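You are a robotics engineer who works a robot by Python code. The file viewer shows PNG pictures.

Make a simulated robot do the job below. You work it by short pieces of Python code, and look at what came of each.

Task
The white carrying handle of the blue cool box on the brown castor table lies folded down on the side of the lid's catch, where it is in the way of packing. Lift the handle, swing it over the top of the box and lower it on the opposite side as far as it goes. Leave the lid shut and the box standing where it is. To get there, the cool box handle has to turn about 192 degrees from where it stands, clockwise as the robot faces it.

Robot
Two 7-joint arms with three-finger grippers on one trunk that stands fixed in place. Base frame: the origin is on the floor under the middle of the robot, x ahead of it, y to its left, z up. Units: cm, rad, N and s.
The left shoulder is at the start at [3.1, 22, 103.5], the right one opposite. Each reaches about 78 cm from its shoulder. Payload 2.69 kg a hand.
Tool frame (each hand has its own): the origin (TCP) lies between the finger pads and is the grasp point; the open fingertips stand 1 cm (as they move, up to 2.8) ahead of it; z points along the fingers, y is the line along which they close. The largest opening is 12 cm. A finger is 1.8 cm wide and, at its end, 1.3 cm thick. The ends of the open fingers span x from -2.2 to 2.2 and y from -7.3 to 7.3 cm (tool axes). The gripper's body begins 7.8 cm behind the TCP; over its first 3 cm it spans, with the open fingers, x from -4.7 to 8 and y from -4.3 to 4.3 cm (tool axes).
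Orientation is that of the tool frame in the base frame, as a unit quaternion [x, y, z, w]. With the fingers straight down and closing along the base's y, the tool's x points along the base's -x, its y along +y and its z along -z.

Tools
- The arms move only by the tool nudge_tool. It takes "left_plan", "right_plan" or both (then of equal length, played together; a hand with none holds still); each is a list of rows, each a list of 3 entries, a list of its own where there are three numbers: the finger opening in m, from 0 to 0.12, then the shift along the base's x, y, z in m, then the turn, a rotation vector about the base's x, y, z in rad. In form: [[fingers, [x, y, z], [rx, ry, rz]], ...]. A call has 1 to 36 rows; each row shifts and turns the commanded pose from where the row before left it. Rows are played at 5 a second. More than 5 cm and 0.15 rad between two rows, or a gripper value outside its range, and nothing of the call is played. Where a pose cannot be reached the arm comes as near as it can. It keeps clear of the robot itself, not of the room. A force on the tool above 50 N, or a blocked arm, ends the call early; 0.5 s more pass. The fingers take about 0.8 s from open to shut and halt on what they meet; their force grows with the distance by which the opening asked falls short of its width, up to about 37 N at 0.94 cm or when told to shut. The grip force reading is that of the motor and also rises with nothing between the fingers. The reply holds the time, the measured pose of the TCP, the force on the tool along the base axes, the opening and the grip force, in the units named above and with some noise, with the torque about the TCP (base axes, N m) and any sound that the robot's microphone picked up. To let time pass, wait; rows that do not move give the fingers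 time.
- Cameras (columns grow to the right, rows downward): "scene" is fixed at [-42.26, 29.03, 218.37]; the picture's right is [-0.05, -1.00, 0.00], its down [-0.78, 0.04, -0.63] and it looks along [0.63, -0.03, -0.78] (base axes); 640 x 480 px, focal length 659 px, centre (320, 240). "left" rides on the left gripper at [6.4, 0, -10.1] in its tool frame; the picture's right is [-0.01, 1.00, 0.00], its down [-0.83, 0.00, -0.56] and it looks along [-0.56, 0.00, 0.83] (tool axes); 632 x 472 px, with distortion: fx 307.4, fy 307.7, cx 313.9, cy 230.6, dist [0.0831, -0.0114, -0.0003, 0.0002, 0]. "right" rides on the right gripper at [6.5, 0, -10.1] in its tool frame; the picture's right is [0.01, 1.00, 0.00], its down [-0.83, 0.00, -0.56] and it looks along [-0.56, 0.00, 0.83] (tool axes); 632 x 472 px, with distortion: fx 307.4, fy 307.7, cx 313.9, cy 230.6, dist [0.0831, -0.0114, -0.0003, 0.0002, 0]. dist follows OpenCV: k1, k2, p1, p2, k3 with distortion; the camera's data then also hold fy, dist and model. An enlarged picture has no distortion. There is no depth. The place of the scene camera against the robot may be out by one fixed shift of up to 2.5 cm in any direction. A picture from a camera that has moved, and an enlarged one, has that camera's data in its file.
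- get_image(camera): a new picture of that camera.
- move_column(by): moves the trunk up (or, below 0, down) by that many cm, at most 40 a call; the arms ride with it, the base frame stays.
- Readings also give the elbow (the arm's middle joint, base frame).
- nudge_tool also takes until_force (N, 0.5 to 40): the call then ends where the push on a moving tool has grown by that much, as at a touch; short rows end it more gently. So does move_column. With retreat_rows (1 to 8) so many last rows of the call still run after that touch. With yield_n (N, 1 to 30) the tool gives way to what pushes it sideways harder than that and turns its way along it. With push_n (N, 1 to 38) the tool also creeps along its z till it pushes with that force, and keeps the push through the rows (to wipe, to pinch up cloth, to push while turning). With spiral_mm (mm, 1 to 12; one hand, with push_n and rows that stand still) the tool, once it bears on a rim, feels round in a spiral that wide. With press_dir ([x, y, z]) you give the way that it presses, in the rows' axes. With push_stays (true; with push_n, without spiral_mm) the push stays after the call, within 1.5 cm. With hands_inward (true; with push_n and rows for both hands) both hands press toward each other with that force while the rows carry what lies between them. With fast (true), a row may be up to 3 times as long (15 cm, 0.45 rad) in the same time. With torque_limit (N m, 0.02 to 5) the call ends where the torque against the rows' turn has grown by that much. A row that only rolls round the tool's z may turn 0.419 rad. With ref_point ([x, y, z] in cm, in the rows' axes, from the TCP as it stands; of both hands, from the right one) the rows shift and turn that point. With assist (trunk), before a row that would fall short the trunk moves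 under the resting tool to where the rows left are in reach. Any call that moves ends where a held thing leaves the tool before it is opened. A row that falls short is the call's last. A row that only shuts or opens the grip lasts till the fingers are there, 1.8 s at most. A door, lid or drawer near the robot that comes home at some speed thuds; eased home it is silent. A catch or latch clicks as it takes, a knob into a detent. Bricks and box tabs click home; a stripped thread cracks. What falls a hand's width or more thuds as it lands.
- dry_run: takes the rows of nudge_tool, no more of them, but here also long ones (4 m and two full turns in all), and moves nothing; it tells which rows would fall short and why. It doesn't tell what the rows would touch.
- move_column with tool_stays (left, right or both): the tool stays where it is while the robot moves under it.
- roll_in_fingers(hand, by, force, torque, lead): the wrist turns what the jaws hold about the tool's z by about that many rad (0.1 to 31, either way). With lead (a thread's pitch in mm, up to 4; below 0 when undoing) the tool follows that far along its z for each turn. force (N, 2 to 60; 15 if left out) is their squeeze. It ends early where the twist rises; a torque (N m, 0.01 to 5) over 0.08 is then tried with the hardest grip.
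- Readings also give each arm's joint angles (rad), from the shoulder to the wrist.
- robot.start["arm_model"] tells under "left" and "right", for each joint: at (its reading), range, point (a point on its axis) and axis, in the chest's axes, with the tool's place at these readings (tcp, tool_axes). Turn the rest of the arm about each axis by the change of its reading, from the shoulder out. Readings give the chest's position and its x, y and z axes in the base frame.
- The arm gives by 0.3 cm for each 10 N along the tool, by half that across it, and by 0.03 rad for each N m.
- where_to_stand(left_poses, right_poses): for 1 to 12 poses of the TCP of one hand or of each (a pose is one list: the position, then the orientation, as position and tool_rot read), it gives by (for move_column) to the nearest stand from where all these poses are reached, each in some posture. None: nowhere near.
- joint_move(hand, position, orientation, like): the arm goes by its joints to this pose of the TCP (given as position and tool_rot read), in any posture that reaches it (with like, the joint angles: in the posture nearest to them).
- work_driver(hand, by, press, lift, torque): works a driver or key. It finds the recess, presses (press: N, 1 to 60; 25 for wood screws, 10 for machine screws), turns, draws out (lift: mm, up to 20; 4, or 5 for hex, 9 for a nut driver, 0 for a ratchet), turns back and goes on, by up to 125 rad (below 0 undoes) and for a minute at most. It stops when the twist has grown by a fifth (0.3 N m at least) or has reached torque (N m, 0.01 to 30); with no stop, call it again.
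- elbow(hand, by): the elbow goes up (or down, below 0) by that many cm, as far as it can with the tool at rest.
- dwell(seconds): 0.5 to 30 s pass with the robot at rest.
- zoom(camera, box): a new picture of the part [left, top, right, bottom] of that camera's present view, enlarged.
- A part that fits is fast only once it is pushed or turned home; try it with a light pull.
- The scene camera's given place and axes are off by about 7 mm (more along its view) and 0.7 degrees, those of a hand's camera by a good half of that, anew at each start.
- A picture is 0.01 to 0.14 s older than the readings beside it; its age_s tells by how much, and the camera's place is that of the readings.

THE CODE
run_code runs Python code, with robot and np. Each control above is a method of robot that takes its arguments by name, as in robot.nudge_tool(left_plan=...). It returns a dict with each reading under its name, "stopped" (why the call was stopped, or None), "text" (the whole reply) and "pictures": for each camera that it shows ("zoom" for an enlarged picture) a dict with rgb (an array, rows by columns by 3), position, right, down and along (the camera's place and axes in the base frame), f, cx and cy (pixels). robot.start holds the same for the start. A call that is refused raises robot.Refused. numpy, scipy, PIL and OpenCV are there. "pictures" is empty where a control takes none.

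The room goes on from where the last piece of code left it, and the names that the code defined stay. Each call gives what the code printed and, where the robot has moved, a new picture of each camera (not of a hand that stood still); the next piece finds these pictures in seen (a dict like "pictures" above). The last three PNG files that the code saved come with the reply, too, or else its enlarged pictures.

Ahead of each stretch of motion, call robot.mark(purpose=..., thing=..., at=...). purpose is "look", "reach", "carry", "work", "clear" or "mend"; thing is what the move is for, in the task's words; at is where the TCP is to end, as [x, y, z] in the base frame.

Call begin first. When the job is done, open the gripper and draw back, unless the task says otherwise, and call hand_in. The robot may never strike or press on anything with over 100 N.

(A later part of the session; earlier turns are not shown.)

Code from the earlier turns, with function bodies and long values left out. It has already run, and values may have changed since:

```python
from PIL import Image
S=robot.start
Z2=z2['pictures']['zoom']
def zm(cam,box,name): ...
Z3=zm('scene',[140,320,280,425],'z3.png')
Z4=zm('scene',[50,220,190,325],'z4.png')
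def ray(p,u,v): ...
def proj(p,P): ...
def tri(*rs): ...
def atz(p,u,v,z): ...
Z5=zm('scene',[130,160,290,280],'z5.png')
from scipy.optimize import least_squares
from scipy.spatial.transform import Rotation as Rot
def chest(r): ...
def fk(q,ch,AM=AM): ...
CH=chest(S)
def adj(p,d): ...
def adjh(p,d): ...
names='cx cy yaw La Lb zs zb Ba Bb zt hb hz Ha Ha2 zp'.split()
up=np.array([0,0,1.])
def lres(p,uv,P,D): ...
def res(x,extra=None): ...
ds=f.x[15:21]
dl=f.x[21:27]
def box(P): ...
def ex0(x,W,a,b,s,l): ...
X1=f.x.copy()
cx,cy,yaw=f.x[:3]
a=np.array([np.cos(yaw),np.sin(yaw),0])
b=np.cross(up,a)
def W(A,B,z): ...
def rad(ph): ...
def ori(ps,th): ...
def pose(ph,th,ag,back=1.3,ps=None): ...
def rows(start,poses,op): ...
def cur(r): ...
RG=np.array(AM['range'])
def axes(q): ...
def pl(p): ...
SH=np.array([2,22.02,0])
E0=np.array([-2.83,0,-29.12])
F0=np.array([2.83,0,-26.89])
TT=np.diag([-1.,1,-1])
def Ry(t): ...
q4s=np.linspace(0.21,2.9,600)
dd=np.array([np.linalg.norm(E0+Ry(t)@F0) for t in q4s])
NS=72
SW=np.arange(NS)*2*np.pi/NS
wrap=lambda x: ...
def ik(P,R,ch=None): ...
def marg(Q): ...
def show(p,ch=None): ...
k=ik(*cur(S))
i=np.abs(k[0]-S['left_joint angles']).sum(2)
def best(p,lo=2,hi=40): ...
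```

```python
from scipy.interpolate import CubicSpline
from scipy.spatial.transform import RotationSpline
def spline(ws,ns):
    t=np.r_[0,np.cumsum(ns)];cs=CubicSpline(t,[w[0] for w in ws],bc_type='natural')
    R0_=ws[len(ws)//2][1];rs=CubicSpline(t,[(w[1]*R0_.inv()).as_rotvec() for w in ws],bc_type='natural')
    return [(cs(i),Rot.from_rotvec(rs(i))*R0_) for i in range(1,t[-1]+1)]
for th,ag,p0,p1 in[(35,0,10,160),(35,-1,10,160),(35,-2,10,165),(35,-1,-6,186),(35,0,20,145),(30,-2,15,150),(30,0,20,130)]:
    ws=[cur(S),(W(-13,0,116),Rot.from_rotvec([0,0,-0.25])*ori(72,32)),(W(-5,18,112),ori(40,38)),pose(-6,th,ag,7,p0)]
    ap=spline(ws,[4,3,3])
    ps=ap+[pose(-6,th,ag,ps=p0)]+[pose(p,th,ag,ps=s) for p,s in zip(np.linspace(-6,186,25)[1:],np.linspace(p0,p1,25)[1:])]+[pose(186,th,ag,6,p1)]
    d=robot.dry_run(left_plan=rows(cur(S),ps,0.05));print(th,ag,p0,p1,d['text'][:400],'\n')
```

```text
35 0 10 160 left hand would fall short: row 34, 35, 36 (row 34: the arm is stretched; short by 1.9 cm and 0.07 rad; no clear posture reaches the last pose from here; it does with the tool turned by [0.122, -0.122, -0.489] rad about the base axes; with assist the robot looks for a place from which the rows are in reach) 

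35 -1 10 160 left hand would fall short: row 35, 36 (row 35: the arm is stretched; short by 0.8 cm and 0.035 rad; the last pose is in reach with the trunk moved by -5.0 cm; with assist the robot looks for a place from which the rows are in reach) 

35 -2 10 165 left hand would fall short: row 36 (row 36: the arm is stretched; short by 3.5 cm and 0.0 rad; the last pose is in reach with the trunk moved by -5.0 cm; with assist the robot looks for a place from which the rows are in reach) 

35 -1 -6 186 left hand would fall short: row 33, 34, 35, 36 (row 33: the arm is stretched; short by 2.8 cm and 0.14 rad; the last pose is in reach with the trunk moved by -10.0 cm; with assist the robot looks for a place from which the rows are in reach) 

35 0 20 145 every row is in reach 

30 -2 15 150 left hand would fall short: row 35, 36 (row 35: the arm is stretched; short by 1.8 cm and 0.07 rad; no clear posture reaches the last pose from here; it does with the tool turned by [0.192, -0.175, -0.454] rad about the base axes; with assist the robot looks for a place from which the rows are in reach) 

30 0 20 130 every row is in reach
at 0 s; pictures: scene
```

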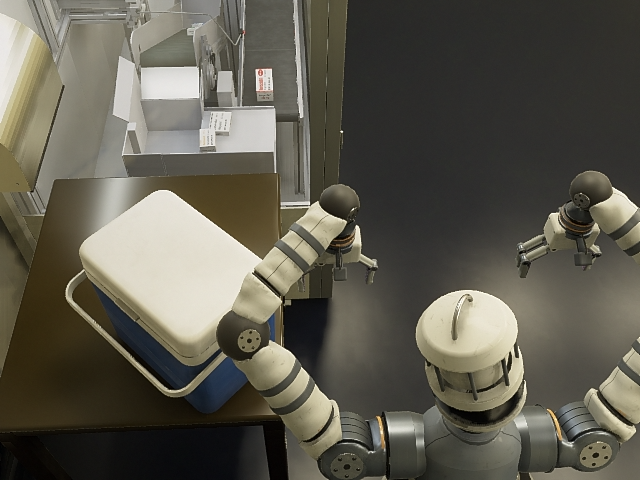

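```python
import itertools
G=dict(La=19.04,Lb=13.2,top=108.7,er=1.2)
def handpts(op,tip=2.8):
    p=[(x,s*(op/2+t),z) for x in(-2.2,0,2.2) for s in(-1,1) for t,z in((0,tip),(1.3,tip),(2.2,-2))]
    p+=list(itertools.product((-4.7,4),(-4.3,4.3),(-7.8,-14)))+list(itertools.product((8,),(-1.5,1.5),(-7.8,-12)))
    return np.array(p)
def boxc(P):
    P=np.atleast_2d(P)-[cx,cy,0];return np.stack([P@a,P@b,P[:,2]],1)
def sdbox(P):
    c=boxc(P);e=G['er'];d=np.c_[np.abs(c[:,0])-G['La']+e,np.abs(c[:,1])-G['Lb']+e,c[:,2]-G['top']+e]
    return np.linalg.norm(np.maximum(d,0),axis=1)+np.minimum(d.max(1),0)-e
def clear(p,op):return sdbox(p[0]+p[1].apply(handpts(op))).min()
for th,ag,p0,p1 in[(35,-3,0,165),(35,-4,0,165),(35,-5,-6,170),(30,-4,0,155),(32,-3,0,155)]:
    ws=[cur(S),(W(-13,0,118),Rot.from_rotvec([0,0,-0.25])*ori(72,32)),(W(-6,19,113),ori(38,38)),pose(-6,th,ag,7,p0)]
    ap=spline(ws,[4,3,3])
    ps=ap+[pose(-6,th,ag,ps=p0)]+[pose(p,th,ag,ps=s) for p,s in zip(np.linspace(-6,186,25)[1:],np.linspace(p0,p1,25)[1:])]+[pose(186,th,ag,4,p1)]
    d=robot.dry_run(left_plan=rows(cur(S),ps,0.05));print(th,ag,p0,p1,d['text'][:200],'\n')
ws[-1]=pose(-6,35,-3,7,0)
AP=spline(ws,[9,7,6]);OP=np.interp(np.arange(1,23),[0,12],[0.12,0.06])
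rw=rows(cur(S),AP,OP)
for p,o,r in zip(AP,OP,rw):print(boxc(p[0]).round(1),round(clear(p,o*100),1),round(np.linalg.norm(r[1]),3),round(np.linalg.norm(r[2]),3))
```

```text
35 -3 0 165 every row is in reach 

35 -4 0 165 every row is in reach 

35 -5 -6 170 every row is in reach 

30 -4 0 155 left hand would fall short: row 36 (row 36: the arm is stretched; short by 0.9 cm and 0.0 rad; the last pose is in reach with the trunk moved by -5.0 cm; with assist the robot looks for a place from w 

32 -3 0 155 every row is in reach 

[[-29.  -14.5 114.5]] 5.2 0.027 0.102
[[-26.8 -13.1 115.2]] 4.5 0.027 0.102
[[-24.6 -11.7 115.8]] 4.6 0.027 0.101
[[-22.4 -10.2 116.3]] 4.5 0.027 0.101
[[-20.4  -8.5 116.8]] 4.2 0.027 0.1
[[-18.4  -6.7 117.3]] 4.3 0.027 0.099
[[-16.5  -4.7 117.6]] 4.4 0.028 0.098
[[-14.7  -2.5 117.9]] 4.4 0.029 0.097
[[-13.   0. 118.]] 4.4 0.03 0.097
[[-11.5   2.7 118. ]] 4.2 0.031 0.096
[[-10.1   5.7 117.8]] 3.9 0.032 0.097
[[ -8.9   8.7 117.4]] 3.5 0.032 0.097
[[ -7.9  11.6 116.8]] 2.8 0.032 0.097
[[ -7.   14.4 115.9]] 3.2 0.03 0.098
[[ -6.4  16.9 114.6]] 3.8 0.029 0.099
[[ -6.  19. 113.]] 4.9 0.027 0.101
[[ -5.8  20.7 111. ]] 4.6 0.026 0.104
[[ -5.8  21.9 108.6]] 4.6 0.027 0.108
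[[ -6.   22.8 106. ]] 4.9 0.028 0.111
[[ -6.3  23.4 103.1]] 5.8 0.029 0.113
[[ -6.6  23.9 100.1]] 6.7 0.031 0.115
[[-7.  24.3 97. ]] 7.6 0.031 0.116
at 0 s; pictures: scene
```

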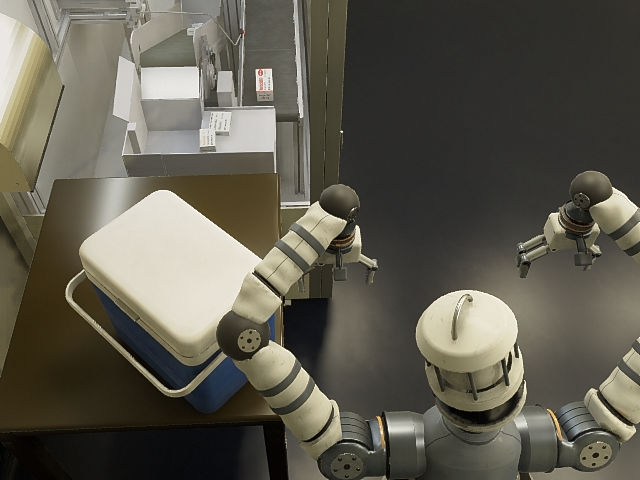

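```python
robot.mark(purpose='reach',thing='white carrying handle of the cool box',at=pose(-6,35,-3,1.5,0)[0].round(1).tolist())
r=robot.nudge_tool(left_plan=rw[:7]);print(r['text']);print(AP[6][0],AP[6][1].as_quat())
L1=robot.get_image(camera='left')['pictures']['left'];r1=r
Image.fromarray(L1['rgb']).resize((1264,944),Image.LANCZOS).save('l1.png')
```

```text
clock: 1.9
left_position: [35.2, 40.5, 117.58]
left_tool_rot: [-0.239, 0.939, -0.046, 0.245]
left_contact_force: [-0.2, -0.3, 0.1]
left_ft_torque: [-0.01, -0.01, 0.0]
left_opening: 8.45
left_gripper_force: 0.1
left_joint angles: [2.967, 1.175, 1.449, 1.58, -1.358, -1.997, 0.92]
left_elbow: [9.9, 47.7, 115.75]
right_position: [34.32, -21.94, 113.77]
right_tool_rot: [0.001, 1.0, 0.001, 0.001]
right_contact_force: [0.5, 0.4, -0.3]
right_ft_torque: [0.01, -0.02, 0.01]
right_opening: 11.99
right_gripper_force: 0.0
right_joint angles: [2.96, 0.665, 1.126, 1.494, -0.775, -1.92, 0.782]
right_elbow: [15.59, -37.89, 124.55]
left joints allow a turn about the tool's z of: [3.84, -2.094]
trunk travel left (down, up): [-39.9, 3.9]
chest position: [1.19, -0.05, 104.13]
chest axes: [[0.9537, 0.0, -0.3008], [0.0, 1.0, 0.0001], [0.3008, -0.0001, 0.9537]]
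[ 35.23747709  40.37745542 117.6203615 ] [-0.23764315  0.93875717 -0.04312921  0.24576531]
at 2 s; pictures: scene, left, l1.png
```

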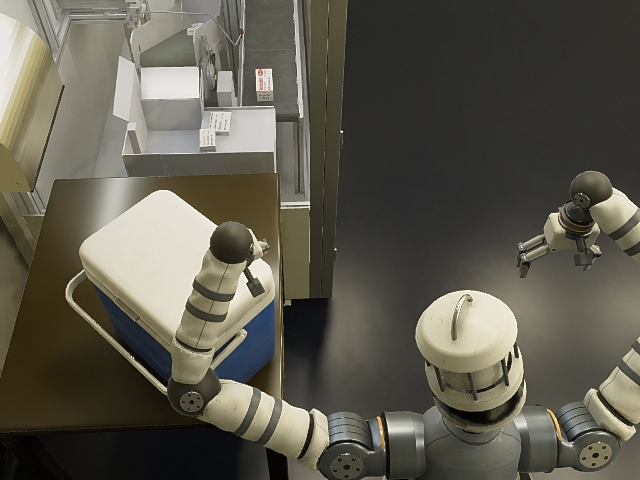

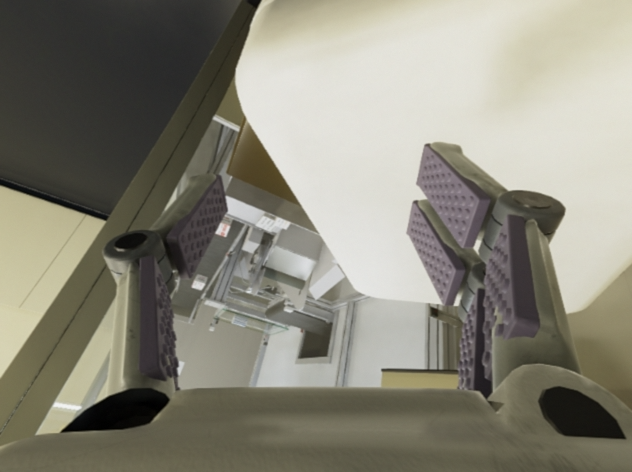

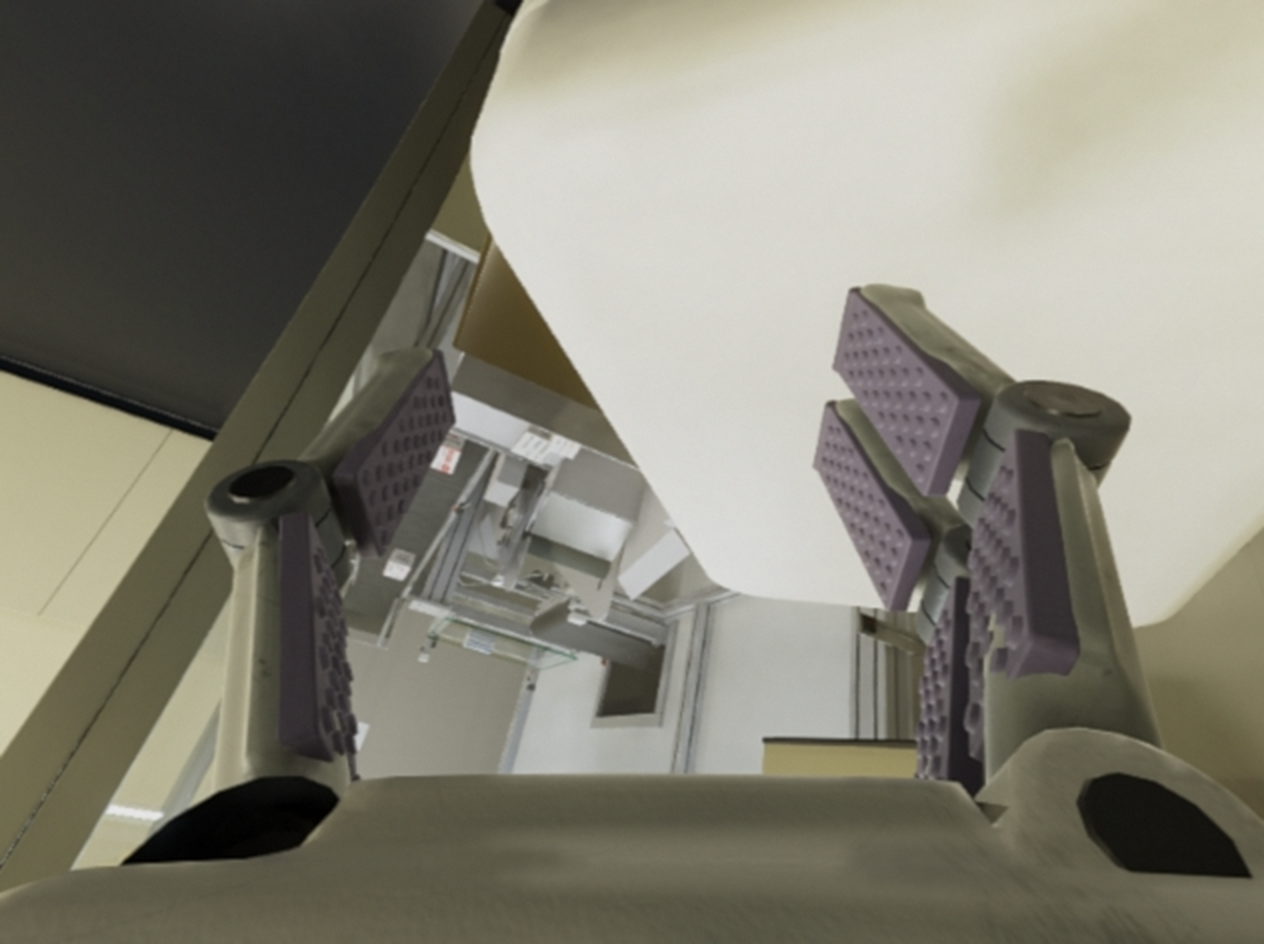

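```python
Z9=zm('scene',[190,290,296,370],'z9.png')
Z10=zm('scene',[190,240,296,320],'z10.png')
def silres(p,uv,P,D,er,out):
    # distance of ray to line (P,D) minus er, signed toward 'out', as an angle
    o_=[]
    for u,v in uv:
        o,d=ray(p,u,v);n=np.cross(D,d);sn=np.linalg.norm(n);n/=sn
        if n@out<0:n=-n
        dist=np.linalg.norm(np.cross(D,P-o))/sn
        o_.append((n@(o-P)-er)/dist)
    return np.array(o_)
def ex1(x,W,a,b,s,l):
    La,Lb=x[3:5];top,er=x[35:37];h=lambda L:[(u/2,v/2) for u,v in L]
    r=[[(er-1.3)/0.4]]
    r+=[silres(s(Z5),[(0,193),(80,137)],W(La-er,0,top-er),b,er,a)/.0007,silres(s(Z4),[(175,82),(288,0)],W(La-er,0,top-er),b,er,a)/.0007]
    r+=[silres(s(Z5),[(185,137),(528,400)],W(0,-Lb+er,top-er),a,er,-b)/.0007]
    r+=[silres(l(L1),h([(505,256),(600,408),(700,564)]),W(0,-Lb+er,top-er),a,er,up)/.003]
    r+=[silres(l(L1),h([(760,596),(880,608)]),W(La-er,0,top-er),b,er,up)/.003]
    r+=[silres(l(L1),h([(1190,600),(1260,531)]),W(0,Lb-er,top-er),a,er,up)/.003]
    return r
f=least_squares(res,np.r_[X1,108.5,1.3],kwargs=dict(extra=ex1));sd=np.sqrt(np.diag(np.linalg.inv(f.jac.T@f.jac)))
for n,v,e in zip(names,f.x,sd):print(n,round(v,3),round(e,3))
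print(f.x[15:].round(3),sd[35:],f.fun.round(1));X2=f.x.copy()
```

```text
z9.png {'f': 3956.4, 'cx': 782.0, 'cy': -300.0}
z10.png {'f': 3956.4, 'cx': 782.0, 'cy': 0.0}
cx 42.83 0.227
cy 55.527 0.269
yaw 0.801 0.004
La 18.877 0.182
Lb 12.929 0.107
zs 104.608 0.501
zb 101.038 0.552
Ba 18.119 0.319
Bb 12.317 0.24
zt 75.688 0.713
hb 18.753 0.233
hz 96.038 1.142
Ha 20.377 1.016
Ha2 20.377 1.426
zp 99.038 1.142
[ 8.42000e-01  2.99000e-01  1.64200e+00 -7.00000e-03  1.10000e-02
  0.00000e+00 -1.25000e-01  2.34000e-01 -1.25000e-01 -5.00000e-03
 -0.00000e+00 -1.00000e-03 -6.80000e-02 -8.70000e-02  8.40000e-02
  3.00000e-03 -3.00000e-03 -1.00000e-03  9.89800e+01  3.47330e+01
  1.08816e+02  1.31200e+00] [0.34848742 0.33049194] [-0.3 -0.6 -0.3 -0.3  0.   0.9  0.8 -0.  -0.3  0.6  0.9 -0.9 -0.2 -0.5
 -0.2  0.1  0.6 -0.4 -0.8  0.6  0.   0.1 -0.3 -0.5  1.1  0.5 -0.4  0.
 -0.7  0.2  0.5  0.   0.   0.   0.  -0.   0.9  0.1  0.9 -0.2 -0.2 -0.
  0.4  0.4 -0.3 -0.2 -1.   0.7  0.2  1.4 -0.8  1.2  0.1 -0.4  0.8 -0.4
 -1.1 -0.  -0.2 -0.2 -0.3  0.3  0.5 -0.6 -0.2  0.   0.1  0.  -0.6  0.4
  1.4 -1.1 -0.5  0.4  0.2 -0.2  0.2  0.1 -0. ]
at 2 s; pictures: z9.png, z10.png
```

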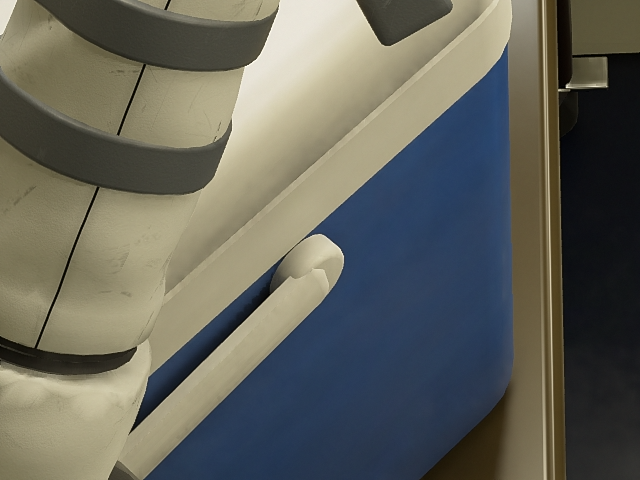

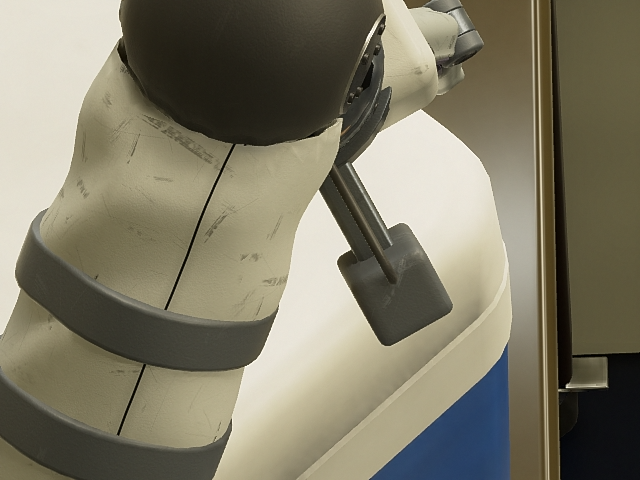

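```python
d=robot.dry_run(left_plan=rw[7:]);print(d['text'])
if 'every row' in d['text']:
    r=robot.nudge_tool(left_plan=rw[7:17]);print(r['text'][:420]);print(AP[16][0],AP[16][1].as_quat())
    L2=robot.get_image(camera='left')['pictures']['left'];r2=r
    Image.fromarray(L2['rgb']).resize((1264,944),Image.LANCZOS).save('l2.png')
```

```text
every row is in reach
clock: 4.4
left_position: [24.38, 65.58, 110.88]
left_tool_rot: [-0.47, 0.698, -0.31, 0.442]
left_contact_force: [0.4, 0.0, -0.4]
left_ft_torque: [0.02, -0.03, -0.01]
left_opening: 5.97
left_gripper_force: 0.2
left_joint angles: [2.615, 1.918, 1.979, 1.368, -1.429, -1.634, 0.677]
left_elbow: [-3.38, 50.25, 99.1]
right_position: [34.33, -21.94, 113.78]
right_tool_rot: [0.001, 1.0, 0.001, 0.001]
right_contact_force: [0
[ 24.39640144  65.6551184  110.97342201] [-0.47197769  0.69812606 -0.30894631  0.44091863]
at 4 s; pictures: scene, left, l2.png
```

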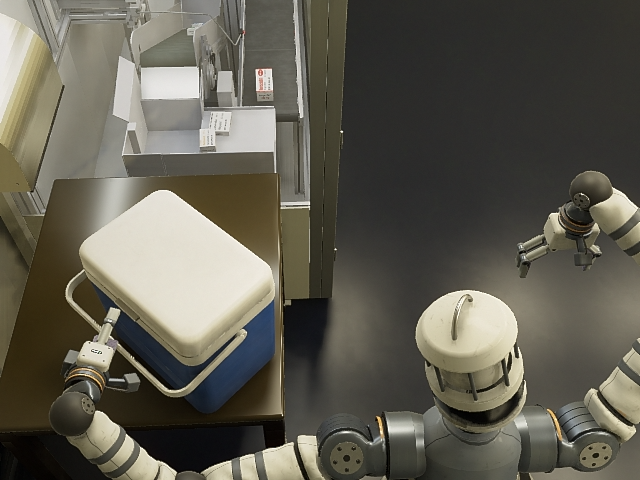

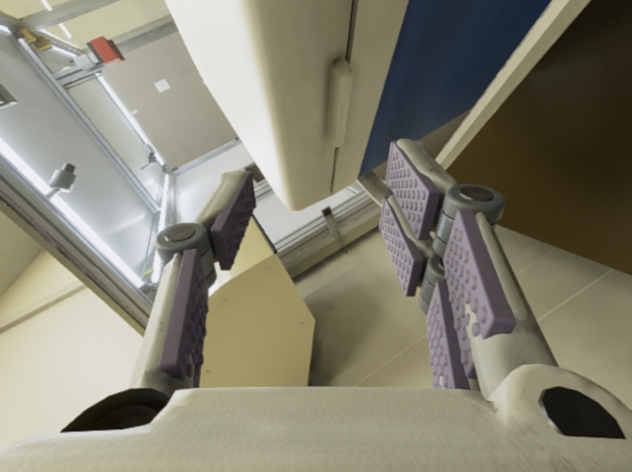

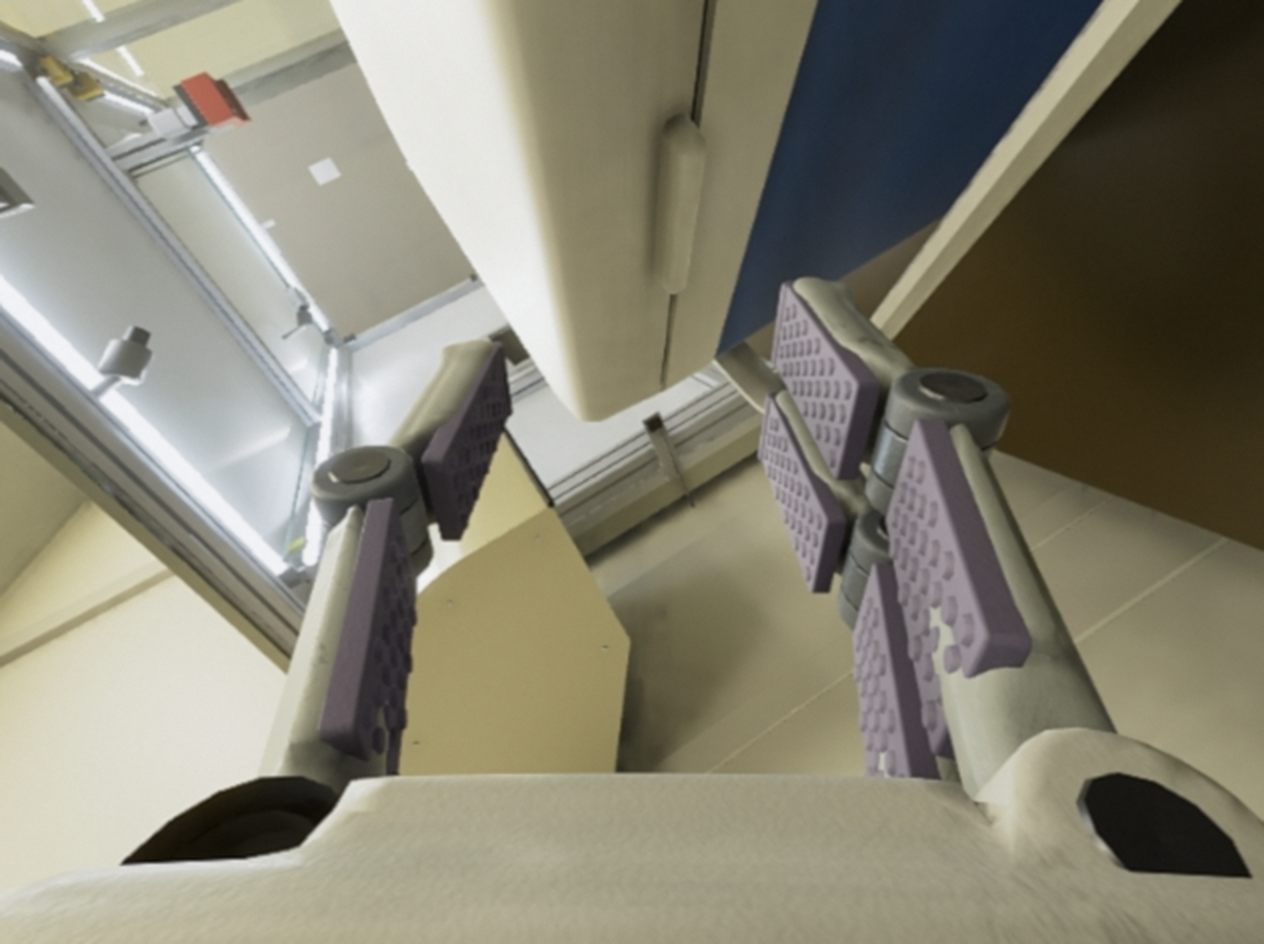

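```python
Z11=zm('scene',[50,180,330,420],'z11.png')
Z12=zm('left',[400,0,632,175],'z12.png')
h=lambda L:[(u/2,v/2) for u,v in L]
def ex2(x,W,a,b,s,l):
    La,Lb,zs,zb=x[3:7];top,er=x[35:37]
    r=ex1(x,W,a,b,s,l)
    r+=[lres(l(L2),h([(709,0),(697,115),(673,300),(664,380)]),W(0,Lb,zs),a)/.004]
    r+=[lres(l(L2),h([(818,0),(722,335)]),W(0,Lb,zb),a)/.004]
    r+=[silres(l(L2),h([(332,0),(400,150)]),W(La-er,0,top-er),b,er,up)/.004]
    return r
f=least_squares(res,X2,kwargs=dict(extra=ex2));sd=np.sqrt(np.diag(np.linalg.inv(f.jac.T@f.jac)))
for n,v,e in zip(names,f.x,sd):print(n,round(v,3),round(e,3))
print(f.x[15:].round(3),sd[35:],f.fun.round(1)[-22:]);X3=f.x.copy()
def setfit(X):
    global cx,cy,yaw,a,b,ds,dl
    cx,cy,yaw=X[:3];a=np.array([np.cos(yaw),np.sin(yaw),0]);b=np.cross(up,a);ds=X[15:21];dl=X[21:27]
setfit(X3)
def sec(p,uv,zs=(96,98)):
    for u,v in uv:
        o,d=ray(p,u,v);print((u,v),[boxc(o+d*(z-o[2])/d[2])[0].round(2).tolist() for z in zs])
sec(adjh(L2,dl),h([(1104,0),(872,318),(1180,0),(892,340)]))
sec(adj(Z3,ds),[(0,236),(110,338),(0,203),(120,313)])
print('pivot');print(boxc(tri(ray(adj(Z9,ds),322,279),ray(adjh(Z2,dl),518,134))[0]))
for uv in[(322,279),(318,268),(328,289),(312,235),(344,260),(272,285)]:
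    o,d=ray(adj(Z9,ds),*uv);print(uv,[boxc(o+d*(A-boxc(o)[0,0])/(d@a))[0].round(2).tolist() for A in(-19,-19.5,-20,-20.5)])
```

```text
z11.png {'f': 1318.8, 'cx': 580.0, 'cy': 120.0}
z12.png {'f': 861.7, 'cx': -216.0, 'cy': 617.5}
cx 43.009 0.182
cy 55.423 0.245
yaw 0.802 0.003
La 18.807 0.164
Lb 12.921 0.102
zs 104.012 0.15
zb 100.438 0.173
Ba 18.399 0.269
Bb 12.434 0.211
zt 75.541 0.693
hb 18.77 0.232
hz 95.438 1.015
Ha 20.307 1.013
Ha2 20.307 1.424
zp 98.438 1.015
[ 1.13100e+00  4.80000e-01  1.67500e+00 -9.00000e-03  1.30000e-02
  0.00000e+00 -4.00000e-03  9.60000e-02  1.18000e-01 -5.00000e-03
 -5.00000e-03 -7.00000e-03 -7.60000e-02 -1.45000e-01  1.12000e-01
  4.00000e-03 -3.00000e-03 -2.00000e-03  9.87030e+01  3.45960e+01
  1.08361e+02  1.14700e+00] [0.26393516 0.31863191] [-0.4 -0.  -0.2 -0.6  0.3  1.  -1.4 -0.2  0.5  0.3  0.8  0.9 -0.   0.1
 -0.   0.7  0.1  0.3 -0.7 -0.2 -5.   2.1]
(552.0, 0.0) [[-5.75, 17.25, 96.0], [-7.08, 18.05, 98.0]]
(436.0, 159.0) [[7.84, 17.25, 96.0], [4.91, 18.05, 98.0]]
(590.0, 0.0) [[-6.54, 18.61, 96.0], [-7.78, 19.25, 98.0]]
(446.0, 170.0) [[7.77, 18.6, 96.0], [4.84, 19.24, 98.0]]
(0, 236) [[-8.34, 18.88, 96.0], [-9.45, 19.26, 98.0]]
(110, 338) [[-15.87, 18.82, 96.0], [-16.86, 19.2, 98.0]]
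(0, 203) [[-7.04, 17.83, 96.0], [-8.17, 18.23, 98.0]]
(120, 313) [[-15.28, 17.74, 96.0], [-16.28, 18.14, 98.0]]
pivot
[[-19.85498527  -0.11682312  98.7       ]]
(322, 279) [[-19.0, -0.63, 97.46], [-19.5, -0.26, 98.52], [-20.0, 0.12, 99.57], [-20.5, 0.49, 100.63]]
(318, 268) [[-19.0, -0.53, 98.35], [-19.5, -0.16, 99.4], [-20.0, 0.21, 100.45], [-20.5, 0.58, 101.49]]
(328, 289) [[-19.0, -0.82, 96.51], [-19.5, -0.44, 97.58], [-20.0, -0.07, 98.64], [-20.5, 0.3, 99.7]]
(312, 235) [[-19.0, -0.5, 100.64], [-19.5, -0.13, 101.67], [-20.0, 0.24, 102.7], [-20.5, 0.61, 103.73]]
(344, 260) [[-19.0, -1.71, 97.4], [-19.5, -1.33, 98.46], [-20.0, -0.95, 99.51], [-20.5, -0.57, 100.57]]
(272, 285) [[-19.0, 1.52, 99.83], [-19.5, 1.88, 100.86], [-20.0, 2.23, 101.89], [-20.5, 2.58, 102.93]]
at 4 s; pictures: z11.png, z12.png
```

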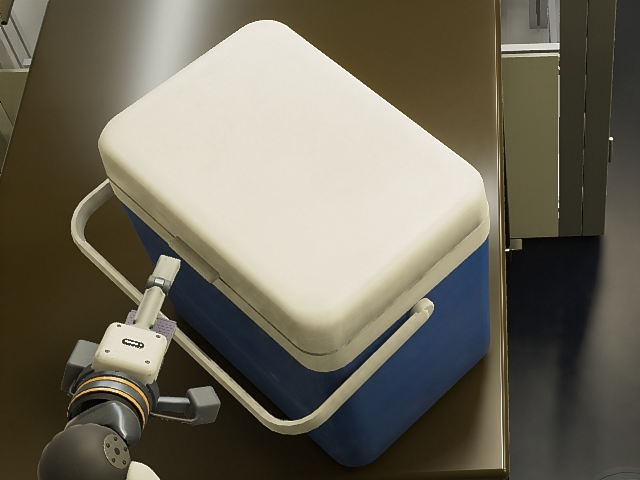

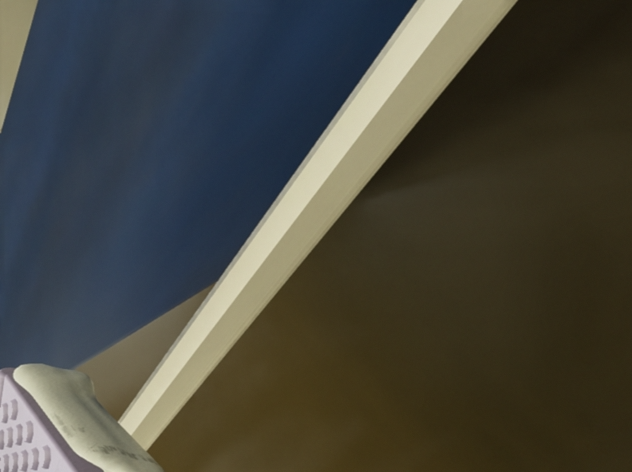

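```python
def ex2(x,W,a,b,s,l):
    La,Lb,zs,zb=x[3:7];top,er=x[35:37]
    r=ex1(x,W,a,b,s,l)
    r+=[lres(l(L2),h([(709,0),(697,115),(673,300),(664,380)]),W(0,Lb,zs),a)/.004]
    r+=[lres(l(L2),h([(818,0),(722,335)]),W(0,Lb,zb),a)/.004]
    r+=[silres(l(L2),h([(440,218),(560,398)]),W(La-er,0,top-er),b,er,up)/.004]
    r+=[silres(l(L2),h([(332,0),(375,100)]),W(0,-Lb+er,top-er),a,er,up)/.004]
    return r
f=least_squares(res,X2,kwargs=dict(extra=ex2));X3=f.x.copy();setfit(X3);print(X3.round(3),f.fun.round(1)[-22:])
P,R=cur(r2)
for uv,y in[((783,285),3),((773,360),3),((770,400),3),((758,452),3),((498,345),-3),((511,410),-3)]:
    o,d=ray(adjh(L2,dl),uv[0]/2,uv[1]/2);o=R.inv().apply(o-P);d=R.inv().apply(d);print((o+d*(y-o[1])/d[1]).round(2))
zp=98.6;Rh=18.3
for th,ag,p0,p1 in[(35,-5.5,-11,181),(35,-6,-11,181),(35,-6,-6,186),(35,-5,-6,186),(38,-4.5,-6,186),(32,-7,-12,180),(32,-6,-12,180),(35,-5,-12,180)]:
    ap=spline([AP[16],(W(-7,23,105.5),ori(18,37)),pose(-6,th,ag,7,p0)],[2,4])
    ps=ap+[pose(-6,th,ag,1.8,ps=p0)]+[pose(p,th,ag,1.8,ps=s) for p,s in zip(np.linspace(-6,186,25)[1:],np.linspace(p0,p1,25)[1:])]+[pose(186,th+8,ag-2,5,p1-10)]
    d=robot.dry_run(left_plan=rows(AP[16],ps,0.05));print(th,ag,p0,p1,d['text'][:200],[round(best(p)[0],2) for p in ps[12:22:2]],ik(*ps[-2]) and round(ik(*ps[-2])[2],1),'\n')
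```

```text
[ 4.29930e+01  5.55630e+01  8.01000e-01  1.87650e+01  1.28860e+01
  1.04098e+02  1.00520e+02  1.82480e+01  1.23940e+01  7.55720e+01
  1.87420e+01  9.55200e+01  2.02650e+01  2.02650e+01  9.85200e+01
  9.12000e-01  3.31000e-01  1.68100e+00 -7.00000e-03  1.20000e-02
  0.00000e+00 -1.96000e-01  1.20000e-01  1.00000e-02 -6.00000e-03
  0.00000e+00  1.00000e-03 -9.10000e-02 -9.80000e-02  1.04000e-01
  3.00000e-03 -4.00000e-03 -1.00000e-03  9.90210e+01  3.46610e+01
  1.08746e+02  1.32000e+00] [-0.  -0.5  0.4  1.3 -1.3 -0.5  0.5  0.5 -0.4  0.1  0.1  0.  -0.3  0.6
  0.2  0.6 -0.7  0.2  0.6 -0.6 -0.3  0.6]
[2.41 3.   1.65]
[0.86 3.   1.58]
[0.04 3.   1.35]
[-1.57  3.    1.77]
[ 0.7  -3.    2.81]
[-1.24 -3.    3.26]
35 -5.5 -11 181 every row is in reach [np.float64(0.41), np.float64(0.15), np.float64(0.02), np.float64(0.03), np.float64(0.05)] 54.5 

35 -6 -11 181 every row is in reach [np.float64(0.41), np.float64(0.14), np.float64(0.01), np.float64(0.02), np.float64(0.04)] 54.2 

35 -6 -6 186 every row is in reach [np.float64(0.36), np.float64(0.08), np.float64(-0.0), np.float64(0.0), np.float64(0.03)] 54.4 

35 -5 -6 186 every row is in reach [np.float64(0.36), np.float64(0.09), np.float64(0.01), np.float64(0.02), np.float64(0.05)] 55.0 

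38 -4.5 -6 186 every row is in reach [np.float64(0.4), np.float64(-0.22), np.float64(0.04), np.float64(0.03), np.float64(0.06)] 54.1 

32 -7 -12 180 every row is in reach [np.float64(0.38), np.float64(0.12), np.float64(-0.01), np.float64(-0.0), np.float64(0.01)] 54.7 

32 -6 -12 180 every row is in reach [np.float64(0.38), np.float64(0.03), np.float64(0.0), np.float64(0.01), np.float64(0.03)] 55.3 

35 -5 -12 180 every row is in reach [np.float64(0.42), np.float64(0.16), np.float64(0.04), np.float64(0.03), np.float64(0.06)] 54.8
at 4 s; pictures: scene
```

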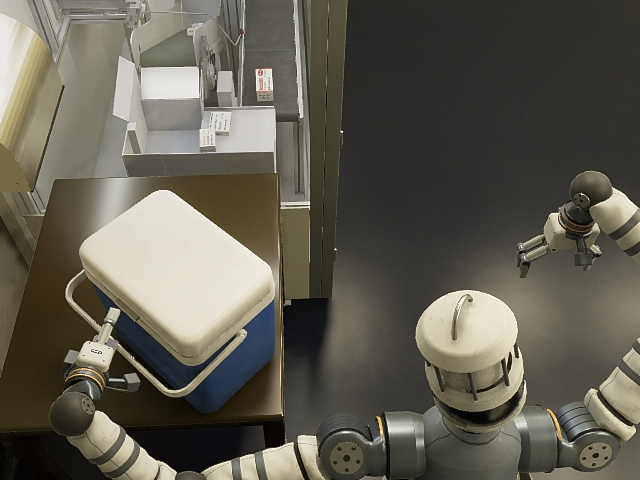

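```python
TH,AG,OFF=36,-3,-4
pre=pose(-6,TH,AG,6.5,-6+OFF)
ap=spline([AP[16],(W(-6.2,22.6,105.5),ori(18,37)),pre],[3,5])
ps=ap+[pose(p,TH,AG,1.8,ps=min(p+OFF,168)) for p in np.linspace(-6,186,25)]+[pose(186,TH+8,AG-2,5,160)]
d=robot.dry_run(left_plan=rows(AP[16],ps,0.05));print(d['text'],[round(best(p)[0],2) for p in ps[14:26:2]],ik(*ps[-2])[2])
rw=rows(AP[16],ap,0.055)
for p,r in zip(ap,rw):print(boxc(p[0]).round(1),round(clear(p,6),1),boxc(p[0]+p[1].apply(handpts(6)))[:,1].min().round(1),round(np.linalg.norm(r[1]),3),round(np.linalg.norm(r[2]),3))
if 'every row' in d['text']:
    r=robot.nudge_tool(left_plan=rw);print(r['text'][:330]);CMD=ap[-1];print(CMD[0],CMD[1].as_quat())
    L3=robot.get_image(camera='left')['pictures']['left'];r3=r
    Image.fromarray(L3['rgb']).resize((1264,944),Image.LANCZOS).save('l3.png')
```

```text
every row is in reach [np.float64(0.42), np.float64(-0.3), np.float64(0.1), np.float64(0.07), np.float64(0.09), np.float64(0.15)] 54.933946688653826
[[ -5.9  21.2 109.2]] 4.2 16.1 0.02 0.08
[[ -6.   22.  107.3]] 4.4 17.0 0.02 0.082
[[ -6.2  22.6 105.5]] 4.8 17.9 0.02 0.085
[[ -6.3  23.  103.6]] 5.4 18.6 0.019 0.091
[[ -6.5  23.3 101.7]] 6.0 19.2 0.019 0.095
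[[-6.6 23.4 99.7]] 6.5 19.7 0.02 0.099
[[-6.7 23.4 97.8]] 6.3 19.5 0.02 0.101
[[-6.8 23.4 95.8]] 5.9 19.1 0.02 0.103
clock: 6.4
left_position: [21.4, 66.96, 95.66]
left_tool_rot: [0.454, -0.469, 0.595, -0.47]
left_contact_force: [0.5, 0.2, 0.3]
left_ft_torque: [0.02, -0.03, 0.0]
left_opening: 5.46
left_gripper_force: 0.0
left_joint angles: [2.71, 2.361, 1.379, 1.216, -0.59, -1.264, 0.243]
left_elbow: [-8.9, 44.71, 89.25]
right_position: [34.44
[21.45425784 66.92794639 95.773981  ] [-0.4564249   0.4705679  -0.59336349  0.46707808]
at 6 s; pictures: scene, left, l3.png
```

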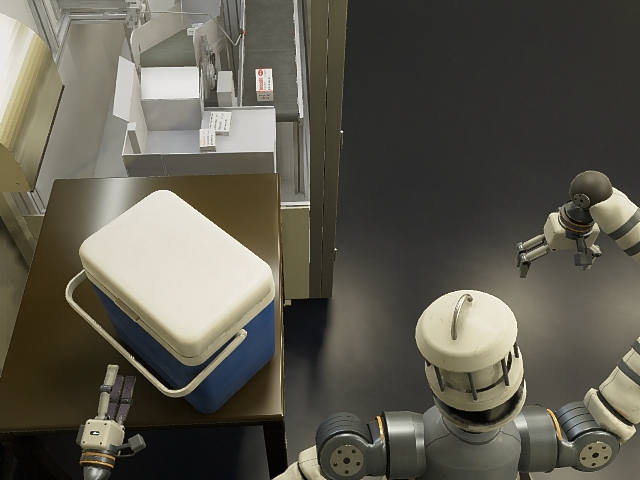

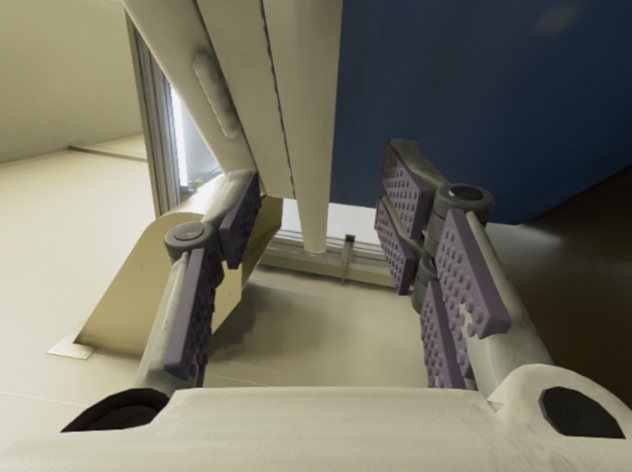

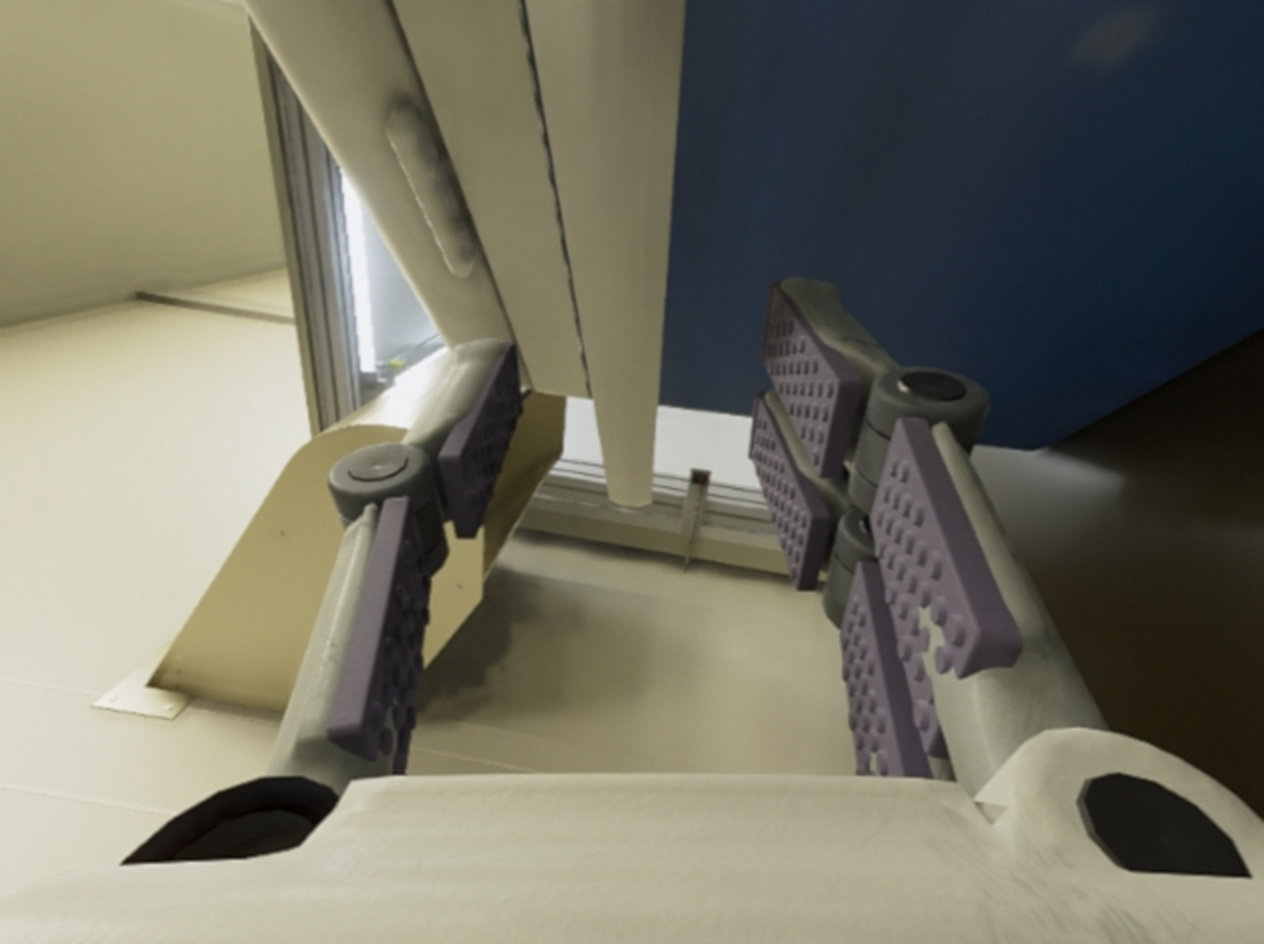

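```python
def ellres(p,uv,P,D,A1,A2,out):
    o_=[]
    for u,v in uv:
        o,d=ray(p,u,v);n=np.cross(D,d);sn=np.linalg.norm(n);n/=sn
        if n@out<0:n=-n
        o_.append((n@(o-P)-np.hypot(n@A1,n@A2))/(np.linalg.norm(np.cross(D,P-o))/sn))
    return np.array(o_)
def ex3(x,W,a,b,s,l):
    La,Lb,zs,zb=x[3:7];top,er=x[35:37];Bb,Bz,w,t,tp=x[37:42]
    r=[[(er-1.3)/0.4,(tp-0.2)/0.3]];ea=La-er-tp;eb=Lb-er-tp;ez=top-er
    r+=[silres(s(Z5),[(0,193),(80,137)],W(ea,0,ez),b,er,a)/.0007,silres(s(Z4),[(175,82),(288,0)],W(ea,0,ez),b,er,a)/.0007]
    r+=[silres(s(Z5),[(185,137),(528,400)],W(0,-eb,ez),a,er,-b)/.0007]
    r+=[silres(l(L1),h([(505,256),(600,408),(700,564)]),W(0,-eb,ez),a,er,up)/.003]
    r+=[silres(l(L1),h([(760,596),(880,608)]),W(ea,0,ez),b,er,up)/.003]
    r+=[silres(l(L1),h([(1190,600),(1260,531)]),W(0,eb,ez),a,er,up)/.003]
    r+=[lres(l(L2),h([(709,0),(697,115),(673,300),(664,380)]),W(0,Lb,zs),a)/.004]
    r+=[lres(l(L2),h([(818,0),(722,335)]),W(0,Lb,zb),a)/.004]
    r+=[silres(l(L2),h([(440,218),(560,398)]),W(ea,0,ez),b,er,up)/.004]
    r+=[silres(l(L2),h([(332,0),(375,100)]),W(0,-eb,ez),a,er,up)/.004]
    r+=[silres(l(L3),h([(243,0),(342,168),(440,335)]),W(0,eb,ez),a,er,up)/.004]
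    r+=[lres(l(L3),h([(394,0),(513,335)]),W(0,Lb,zs),a)/.006,lres(l(L3),h([(520,0),(587,390)]),W(0,Lb,zb),a)/.004]
    e1=(-b*np.sin(-.1)+up*np.cos(.1))*w;e2=(b*np.cos(.1)+up*np.sin(-.1))*t;C=W(0,Bb,Bz)
    r+=[ellres(l(L3),h([(526,0),(592,395),(606,480)]),C,a,e1,e2,up)/.004,ellres(l(L3),h([(686,0),(659,400)]),C,a,e1,e2,-up)/.004]
    r+=[ellres(l(Z12),[(416,0),(119,424)],C,a,e1,e2,-b)/.003,ellres(l(Z12),[(518,0),(148,452)],C,a,e1,e2,b)/.003]
    r+=[ellres(s(Z3),[(0,236),(110,338)],C,a,e1,e2,b)/.0007,ellres(s(Z3),[(0,203),(120,313)],C,a,e1,e2,-b)/.0007]
    return r
f=least_squares(res,np.r_[X3,18.2,96.7,1.1,.45,.2],kwargs=dict(extra=ex3));X4=f.x.copy();setfit(X4);sd=np.sqrt(np.diag(np.linalg.inv(f.jac.T@f.jac)))
np.set_printoptions(suppress=True,linewidth=150)
print(X4.round(3),sd[35:].round(2),f.fun.round(1)[-44:])
top,er,Bb,Bz,w,t,tp=X4[35:]
print('pivot',boxc(tri(ray(adj(Z9,ds),322,279),ray(adjh(Z2,dl),518,134))[0]),Bz+Bb*np.tan(np.radians(6)))
for uv in[(318,268),(328,289),(323,279)]:
    o,d=ray(adj(Z9,ds),*uv);print(uv,boxc(o+d*(0-boxc(o)[0,1])/(d@b)).round(2))
# near leg edges
for uv in[(290,278),(140,423),(310,312),(147,476)]:
    o,d=ray(adj(Z9,ds),*uv);print(uv,[boxc(o+d*(A-boxc(o)[0,0])/(d@a))[0].round(2).tolist() for A in(-19.4,-19.7)])
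for uv in[(375,146),(215,300),(395,167),(235,326)]:
    o,d=ray(adj(Z3,ds),*uv);print(uv,[boxc(o+d*(A-boxc(o)[0,0])/(d@a))[0].round(2).tolist() for A in(-19.4,-19.7)])
print('corner radius',np.hypot(X4[4]-er-tp,top-er-98.7)+er)
```

```text
[ 43.051  55.327   0.8    18.639  12.85  104.047 100.479  18.26   12.373  75.792  18.684  95.479  20.139  20.139  98.479   1.118   0.647   1.447
  -0.009   0.011  -0.002  -0.273   0.207   0.052  -0.006  -0.003   0.     -0.117  -0.082   0.116   0.003  -0.004  -0.     98.787  34.296 108.982
   1.254  18.44   97.072   1.224   0.542   0.144] [0.17 0.33 0.09 0.12 0.03 0.03 0.19] [-0.2  0.1  0.  -0.6  0.4  1.3 -1.3 -0.6  0.5  0.6 -0.5 -0.   0.1  0.1 -0.3  0.4 -0.   0.2 -0.2  0.3  0.8 -0.4 -0.5  0.5  0.2  0.1 -0.2  1.2  0.4
 -0.3 -0.5  0.2 -0.2 -0.3 -0.3  0.4  0.7 -0.3  0.2  0.4 -0.  -0.6 -0.8  0. ]
pivot [[-19.66066802  -0.19125848  98.69      ]] 99.00983728384418
(318, 268) [[-19.63  -0.   100.05]]
(328, 289) [[-20.01   0.    99.05]]
(323, 279) [[-19.82   0.    99.51]]
(290, 278) [[-19.4, 1.07, 100.47], [-19.7, 1.29, 101.09]]
(140, 423) [[-19.4, 8.16, 99.94], [-19.7, 8.34, 100.56]]
(310, 312) [[-19.4, 0.47, 97.35], [-19.7, 0.69, 97.99]]
(147, 476) [[-19.4, 8.39, 96.45], [-19.7, 8.56, 97.09]]
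(375, 146) [[-19.4, 5.64, 100.07], [-19.7, 5.84, 100.7]]
(215, 300) [[-19.4, 15.21, 99.4], [-19.7, 15.35, 100.03]]
(395, 167) [[-19.4, 4.84, 97.03], [-19.7, 5.04, 97.67]]
(235, 326) [[-19.4, 14.7, 96.05], [-19.7, 14.84, 96.7]]
corner radius 15.83588252660371
at 6 s; pictures: none, as the robot has not moved
```

```python
zp=98.9;Rh=float(np.hypot(Bb,Bz-zp));PH0=float(np.degrees(np.arctan2(Bz-zp,Bb)));BK=1.7
G.update(La=18.64,Lb=12.75,top=108.98,er=1.25)
print(Rh,PH0,[round(clear(pose(p,TH,AG,BK,p+OFF),2.3),2) for p in(25,30,35,40,45,50,135,140,145,150,155)])
ps=[pose(PH0,TH,AG,k,PH0+OFF) for k in(5.1,3.6,2.4,BK,BK)]
r=robot.nudge_tool(left_plan=rows(CMD,ps,[0.05,0.045,0.04,0.036,0.020]));CMD=ps[-1]
def rep(r):
    P,R=cur(r);F=np.array(r['left_contact_force']);c=boxc(P+R.apply([0,0,BK]))[0];ph=np.degrees(np.arctan2(c[2]-zp,c[1]));ph=ph+360 if ph<-90 else ph
    print('stopped',r['stopped'],'phi %.1f R %.2f a %.2f'%(ph,np.hypot(c[1],c[2]-zp),c[0]),'F rad/tan/a',np.round([F@rad(ph),F@rad(ph+90),F@a],1),'T',r['left_ft_torque'],'open',r['left_opening'],r['left_gripper_force'],'q',r['left_joint angles'],'elbow',r['left_elbow'],'err',(P-CMD[0]).round(2),(R*CMD[1].inv()).as_rotvec().round(3))
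    for k in r:
        if 'sound' in k or 'heard' in k:print(k,r[k])
rep(r);print(r['text'][-300:])
Za=zm('scene',[80,300,186,380],'za.png')
```

```text
18.53058799151777 -5.6622463264079865 [np.float64(1.18), np.float64(0.89), np.float64(0.81), np.float64(0.57), np.float64(0.6), np.float64(0.94), np.float64(0.89), np.float64(0.81), np.float64(0.57), np.float64(0.6), np.float64(0.95)]
stopped None phi -5.6 R 18.46 a -2.99 F rad/tan/a [0.2 2.1 0.3] T [0.01, 0.0, 0.04] open 2.4 13.0 q [2.628, 2.283, 1.281, 1.285, -0.463, -1.093, 0.199] elbow [-9.08, 45.66, 91.14] err [ 0.06 -0.04  0.03] [-0.001 -0.    -0.001]
 1.121, 1.492, -0.771, -1.92, 0.78]
right_elbow: [15.49, -37.91, 124.75]
left joints allow a turn about the tool's z of: [3.316, -3.491]
trunk travel left (down, up): [-39.9, 3.9]
chest position: [1.13, -0.01, 104.0]
chest axes: [[0.9531, 0.0, -0.3027], [0.0, 1.0, 0.0001], [0.3027, -0.0001, 0.9531]]
za.png {'f': 3956.4, 'cx': 1442.0, 'cy': -360.0}
at 8 s; pictures: scene, left, za.png
```

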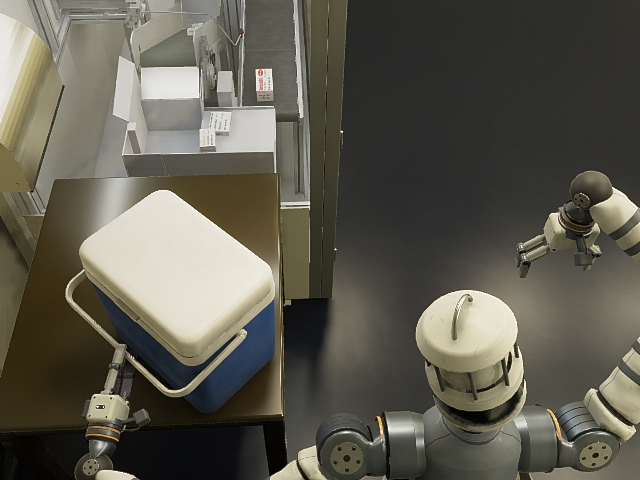

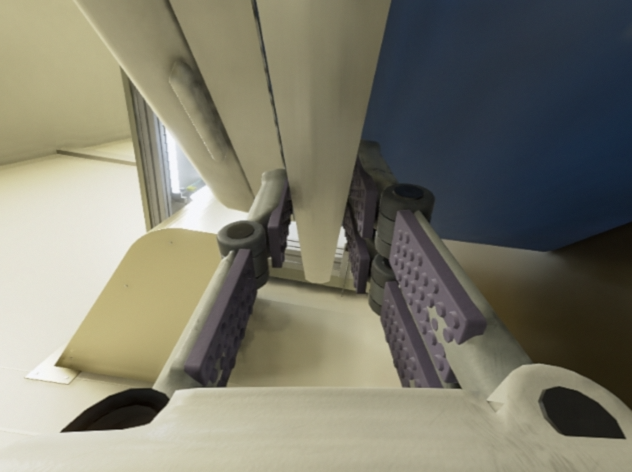

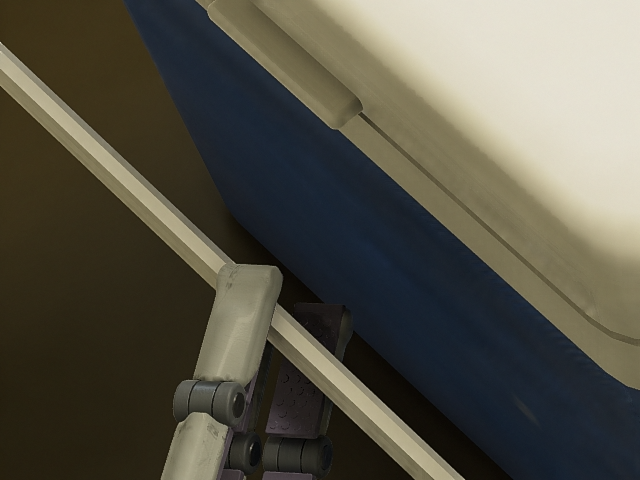

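```python
print(boxc(atz(adj(Za,ds),343,306,96.0)),boxc(atz(adj(Za,ds),380,402,98.2)))
def arc(phs,op=0.02,psf=lambda p:p+OFF,**kw):
    global CMD
    ps=[pose(p,TH,AG,BK,psf(p)) for p in phs];rw=rows(CMD,ps,op)
    d=robot.dry_run(left_plan=rw)
    if 'every row' not in d['text']:print(d['text']);return
    r=robot.nudge_tool(left_plan=rw,**kw);CMD=ps[-1];rep(r);return r
print(robot.dry_run(left_plan=rows(CMD,[pose(p,TH,AG,BK,min(p+OFF,168)) for p in np.linspace(0,186,32)],0.02))['text'])
robot.mark(purpose='work',thing='white carrying handle of the cool box',at=pose(186,TH,AG,BK,170)[0].round(1).tolist())
r=arc([-3,1,6,11,16,21,26,30])
Zb=zm('scene',[80,280,186,360],'zb.png')
```

```text
[[-3.89234907 16.18360389 96.        ]] [[-9.03324335 18.14668974 98.2       ]]
every row is in reach
stopped None phi 29.2 R 18.57 a -3.03 F rad/tan/a [ 2.4 -1.4 -1.2] T [0.02, 0.15, 0.1] open 2.4 13.5 q [1.997, 2.066, 2.016, 1.407, -0.923, -1.183, 0.553] elbow [-8.75, 49.03, 103.48] err [-0.14  0.08 -0.2 ] [0.002 0.002 0.004]
zb.png {'f': 3956.4, 'cx': 1442.0, 'cy': -240.0}
at 10 s; pictures: scene, left, zb.png
```

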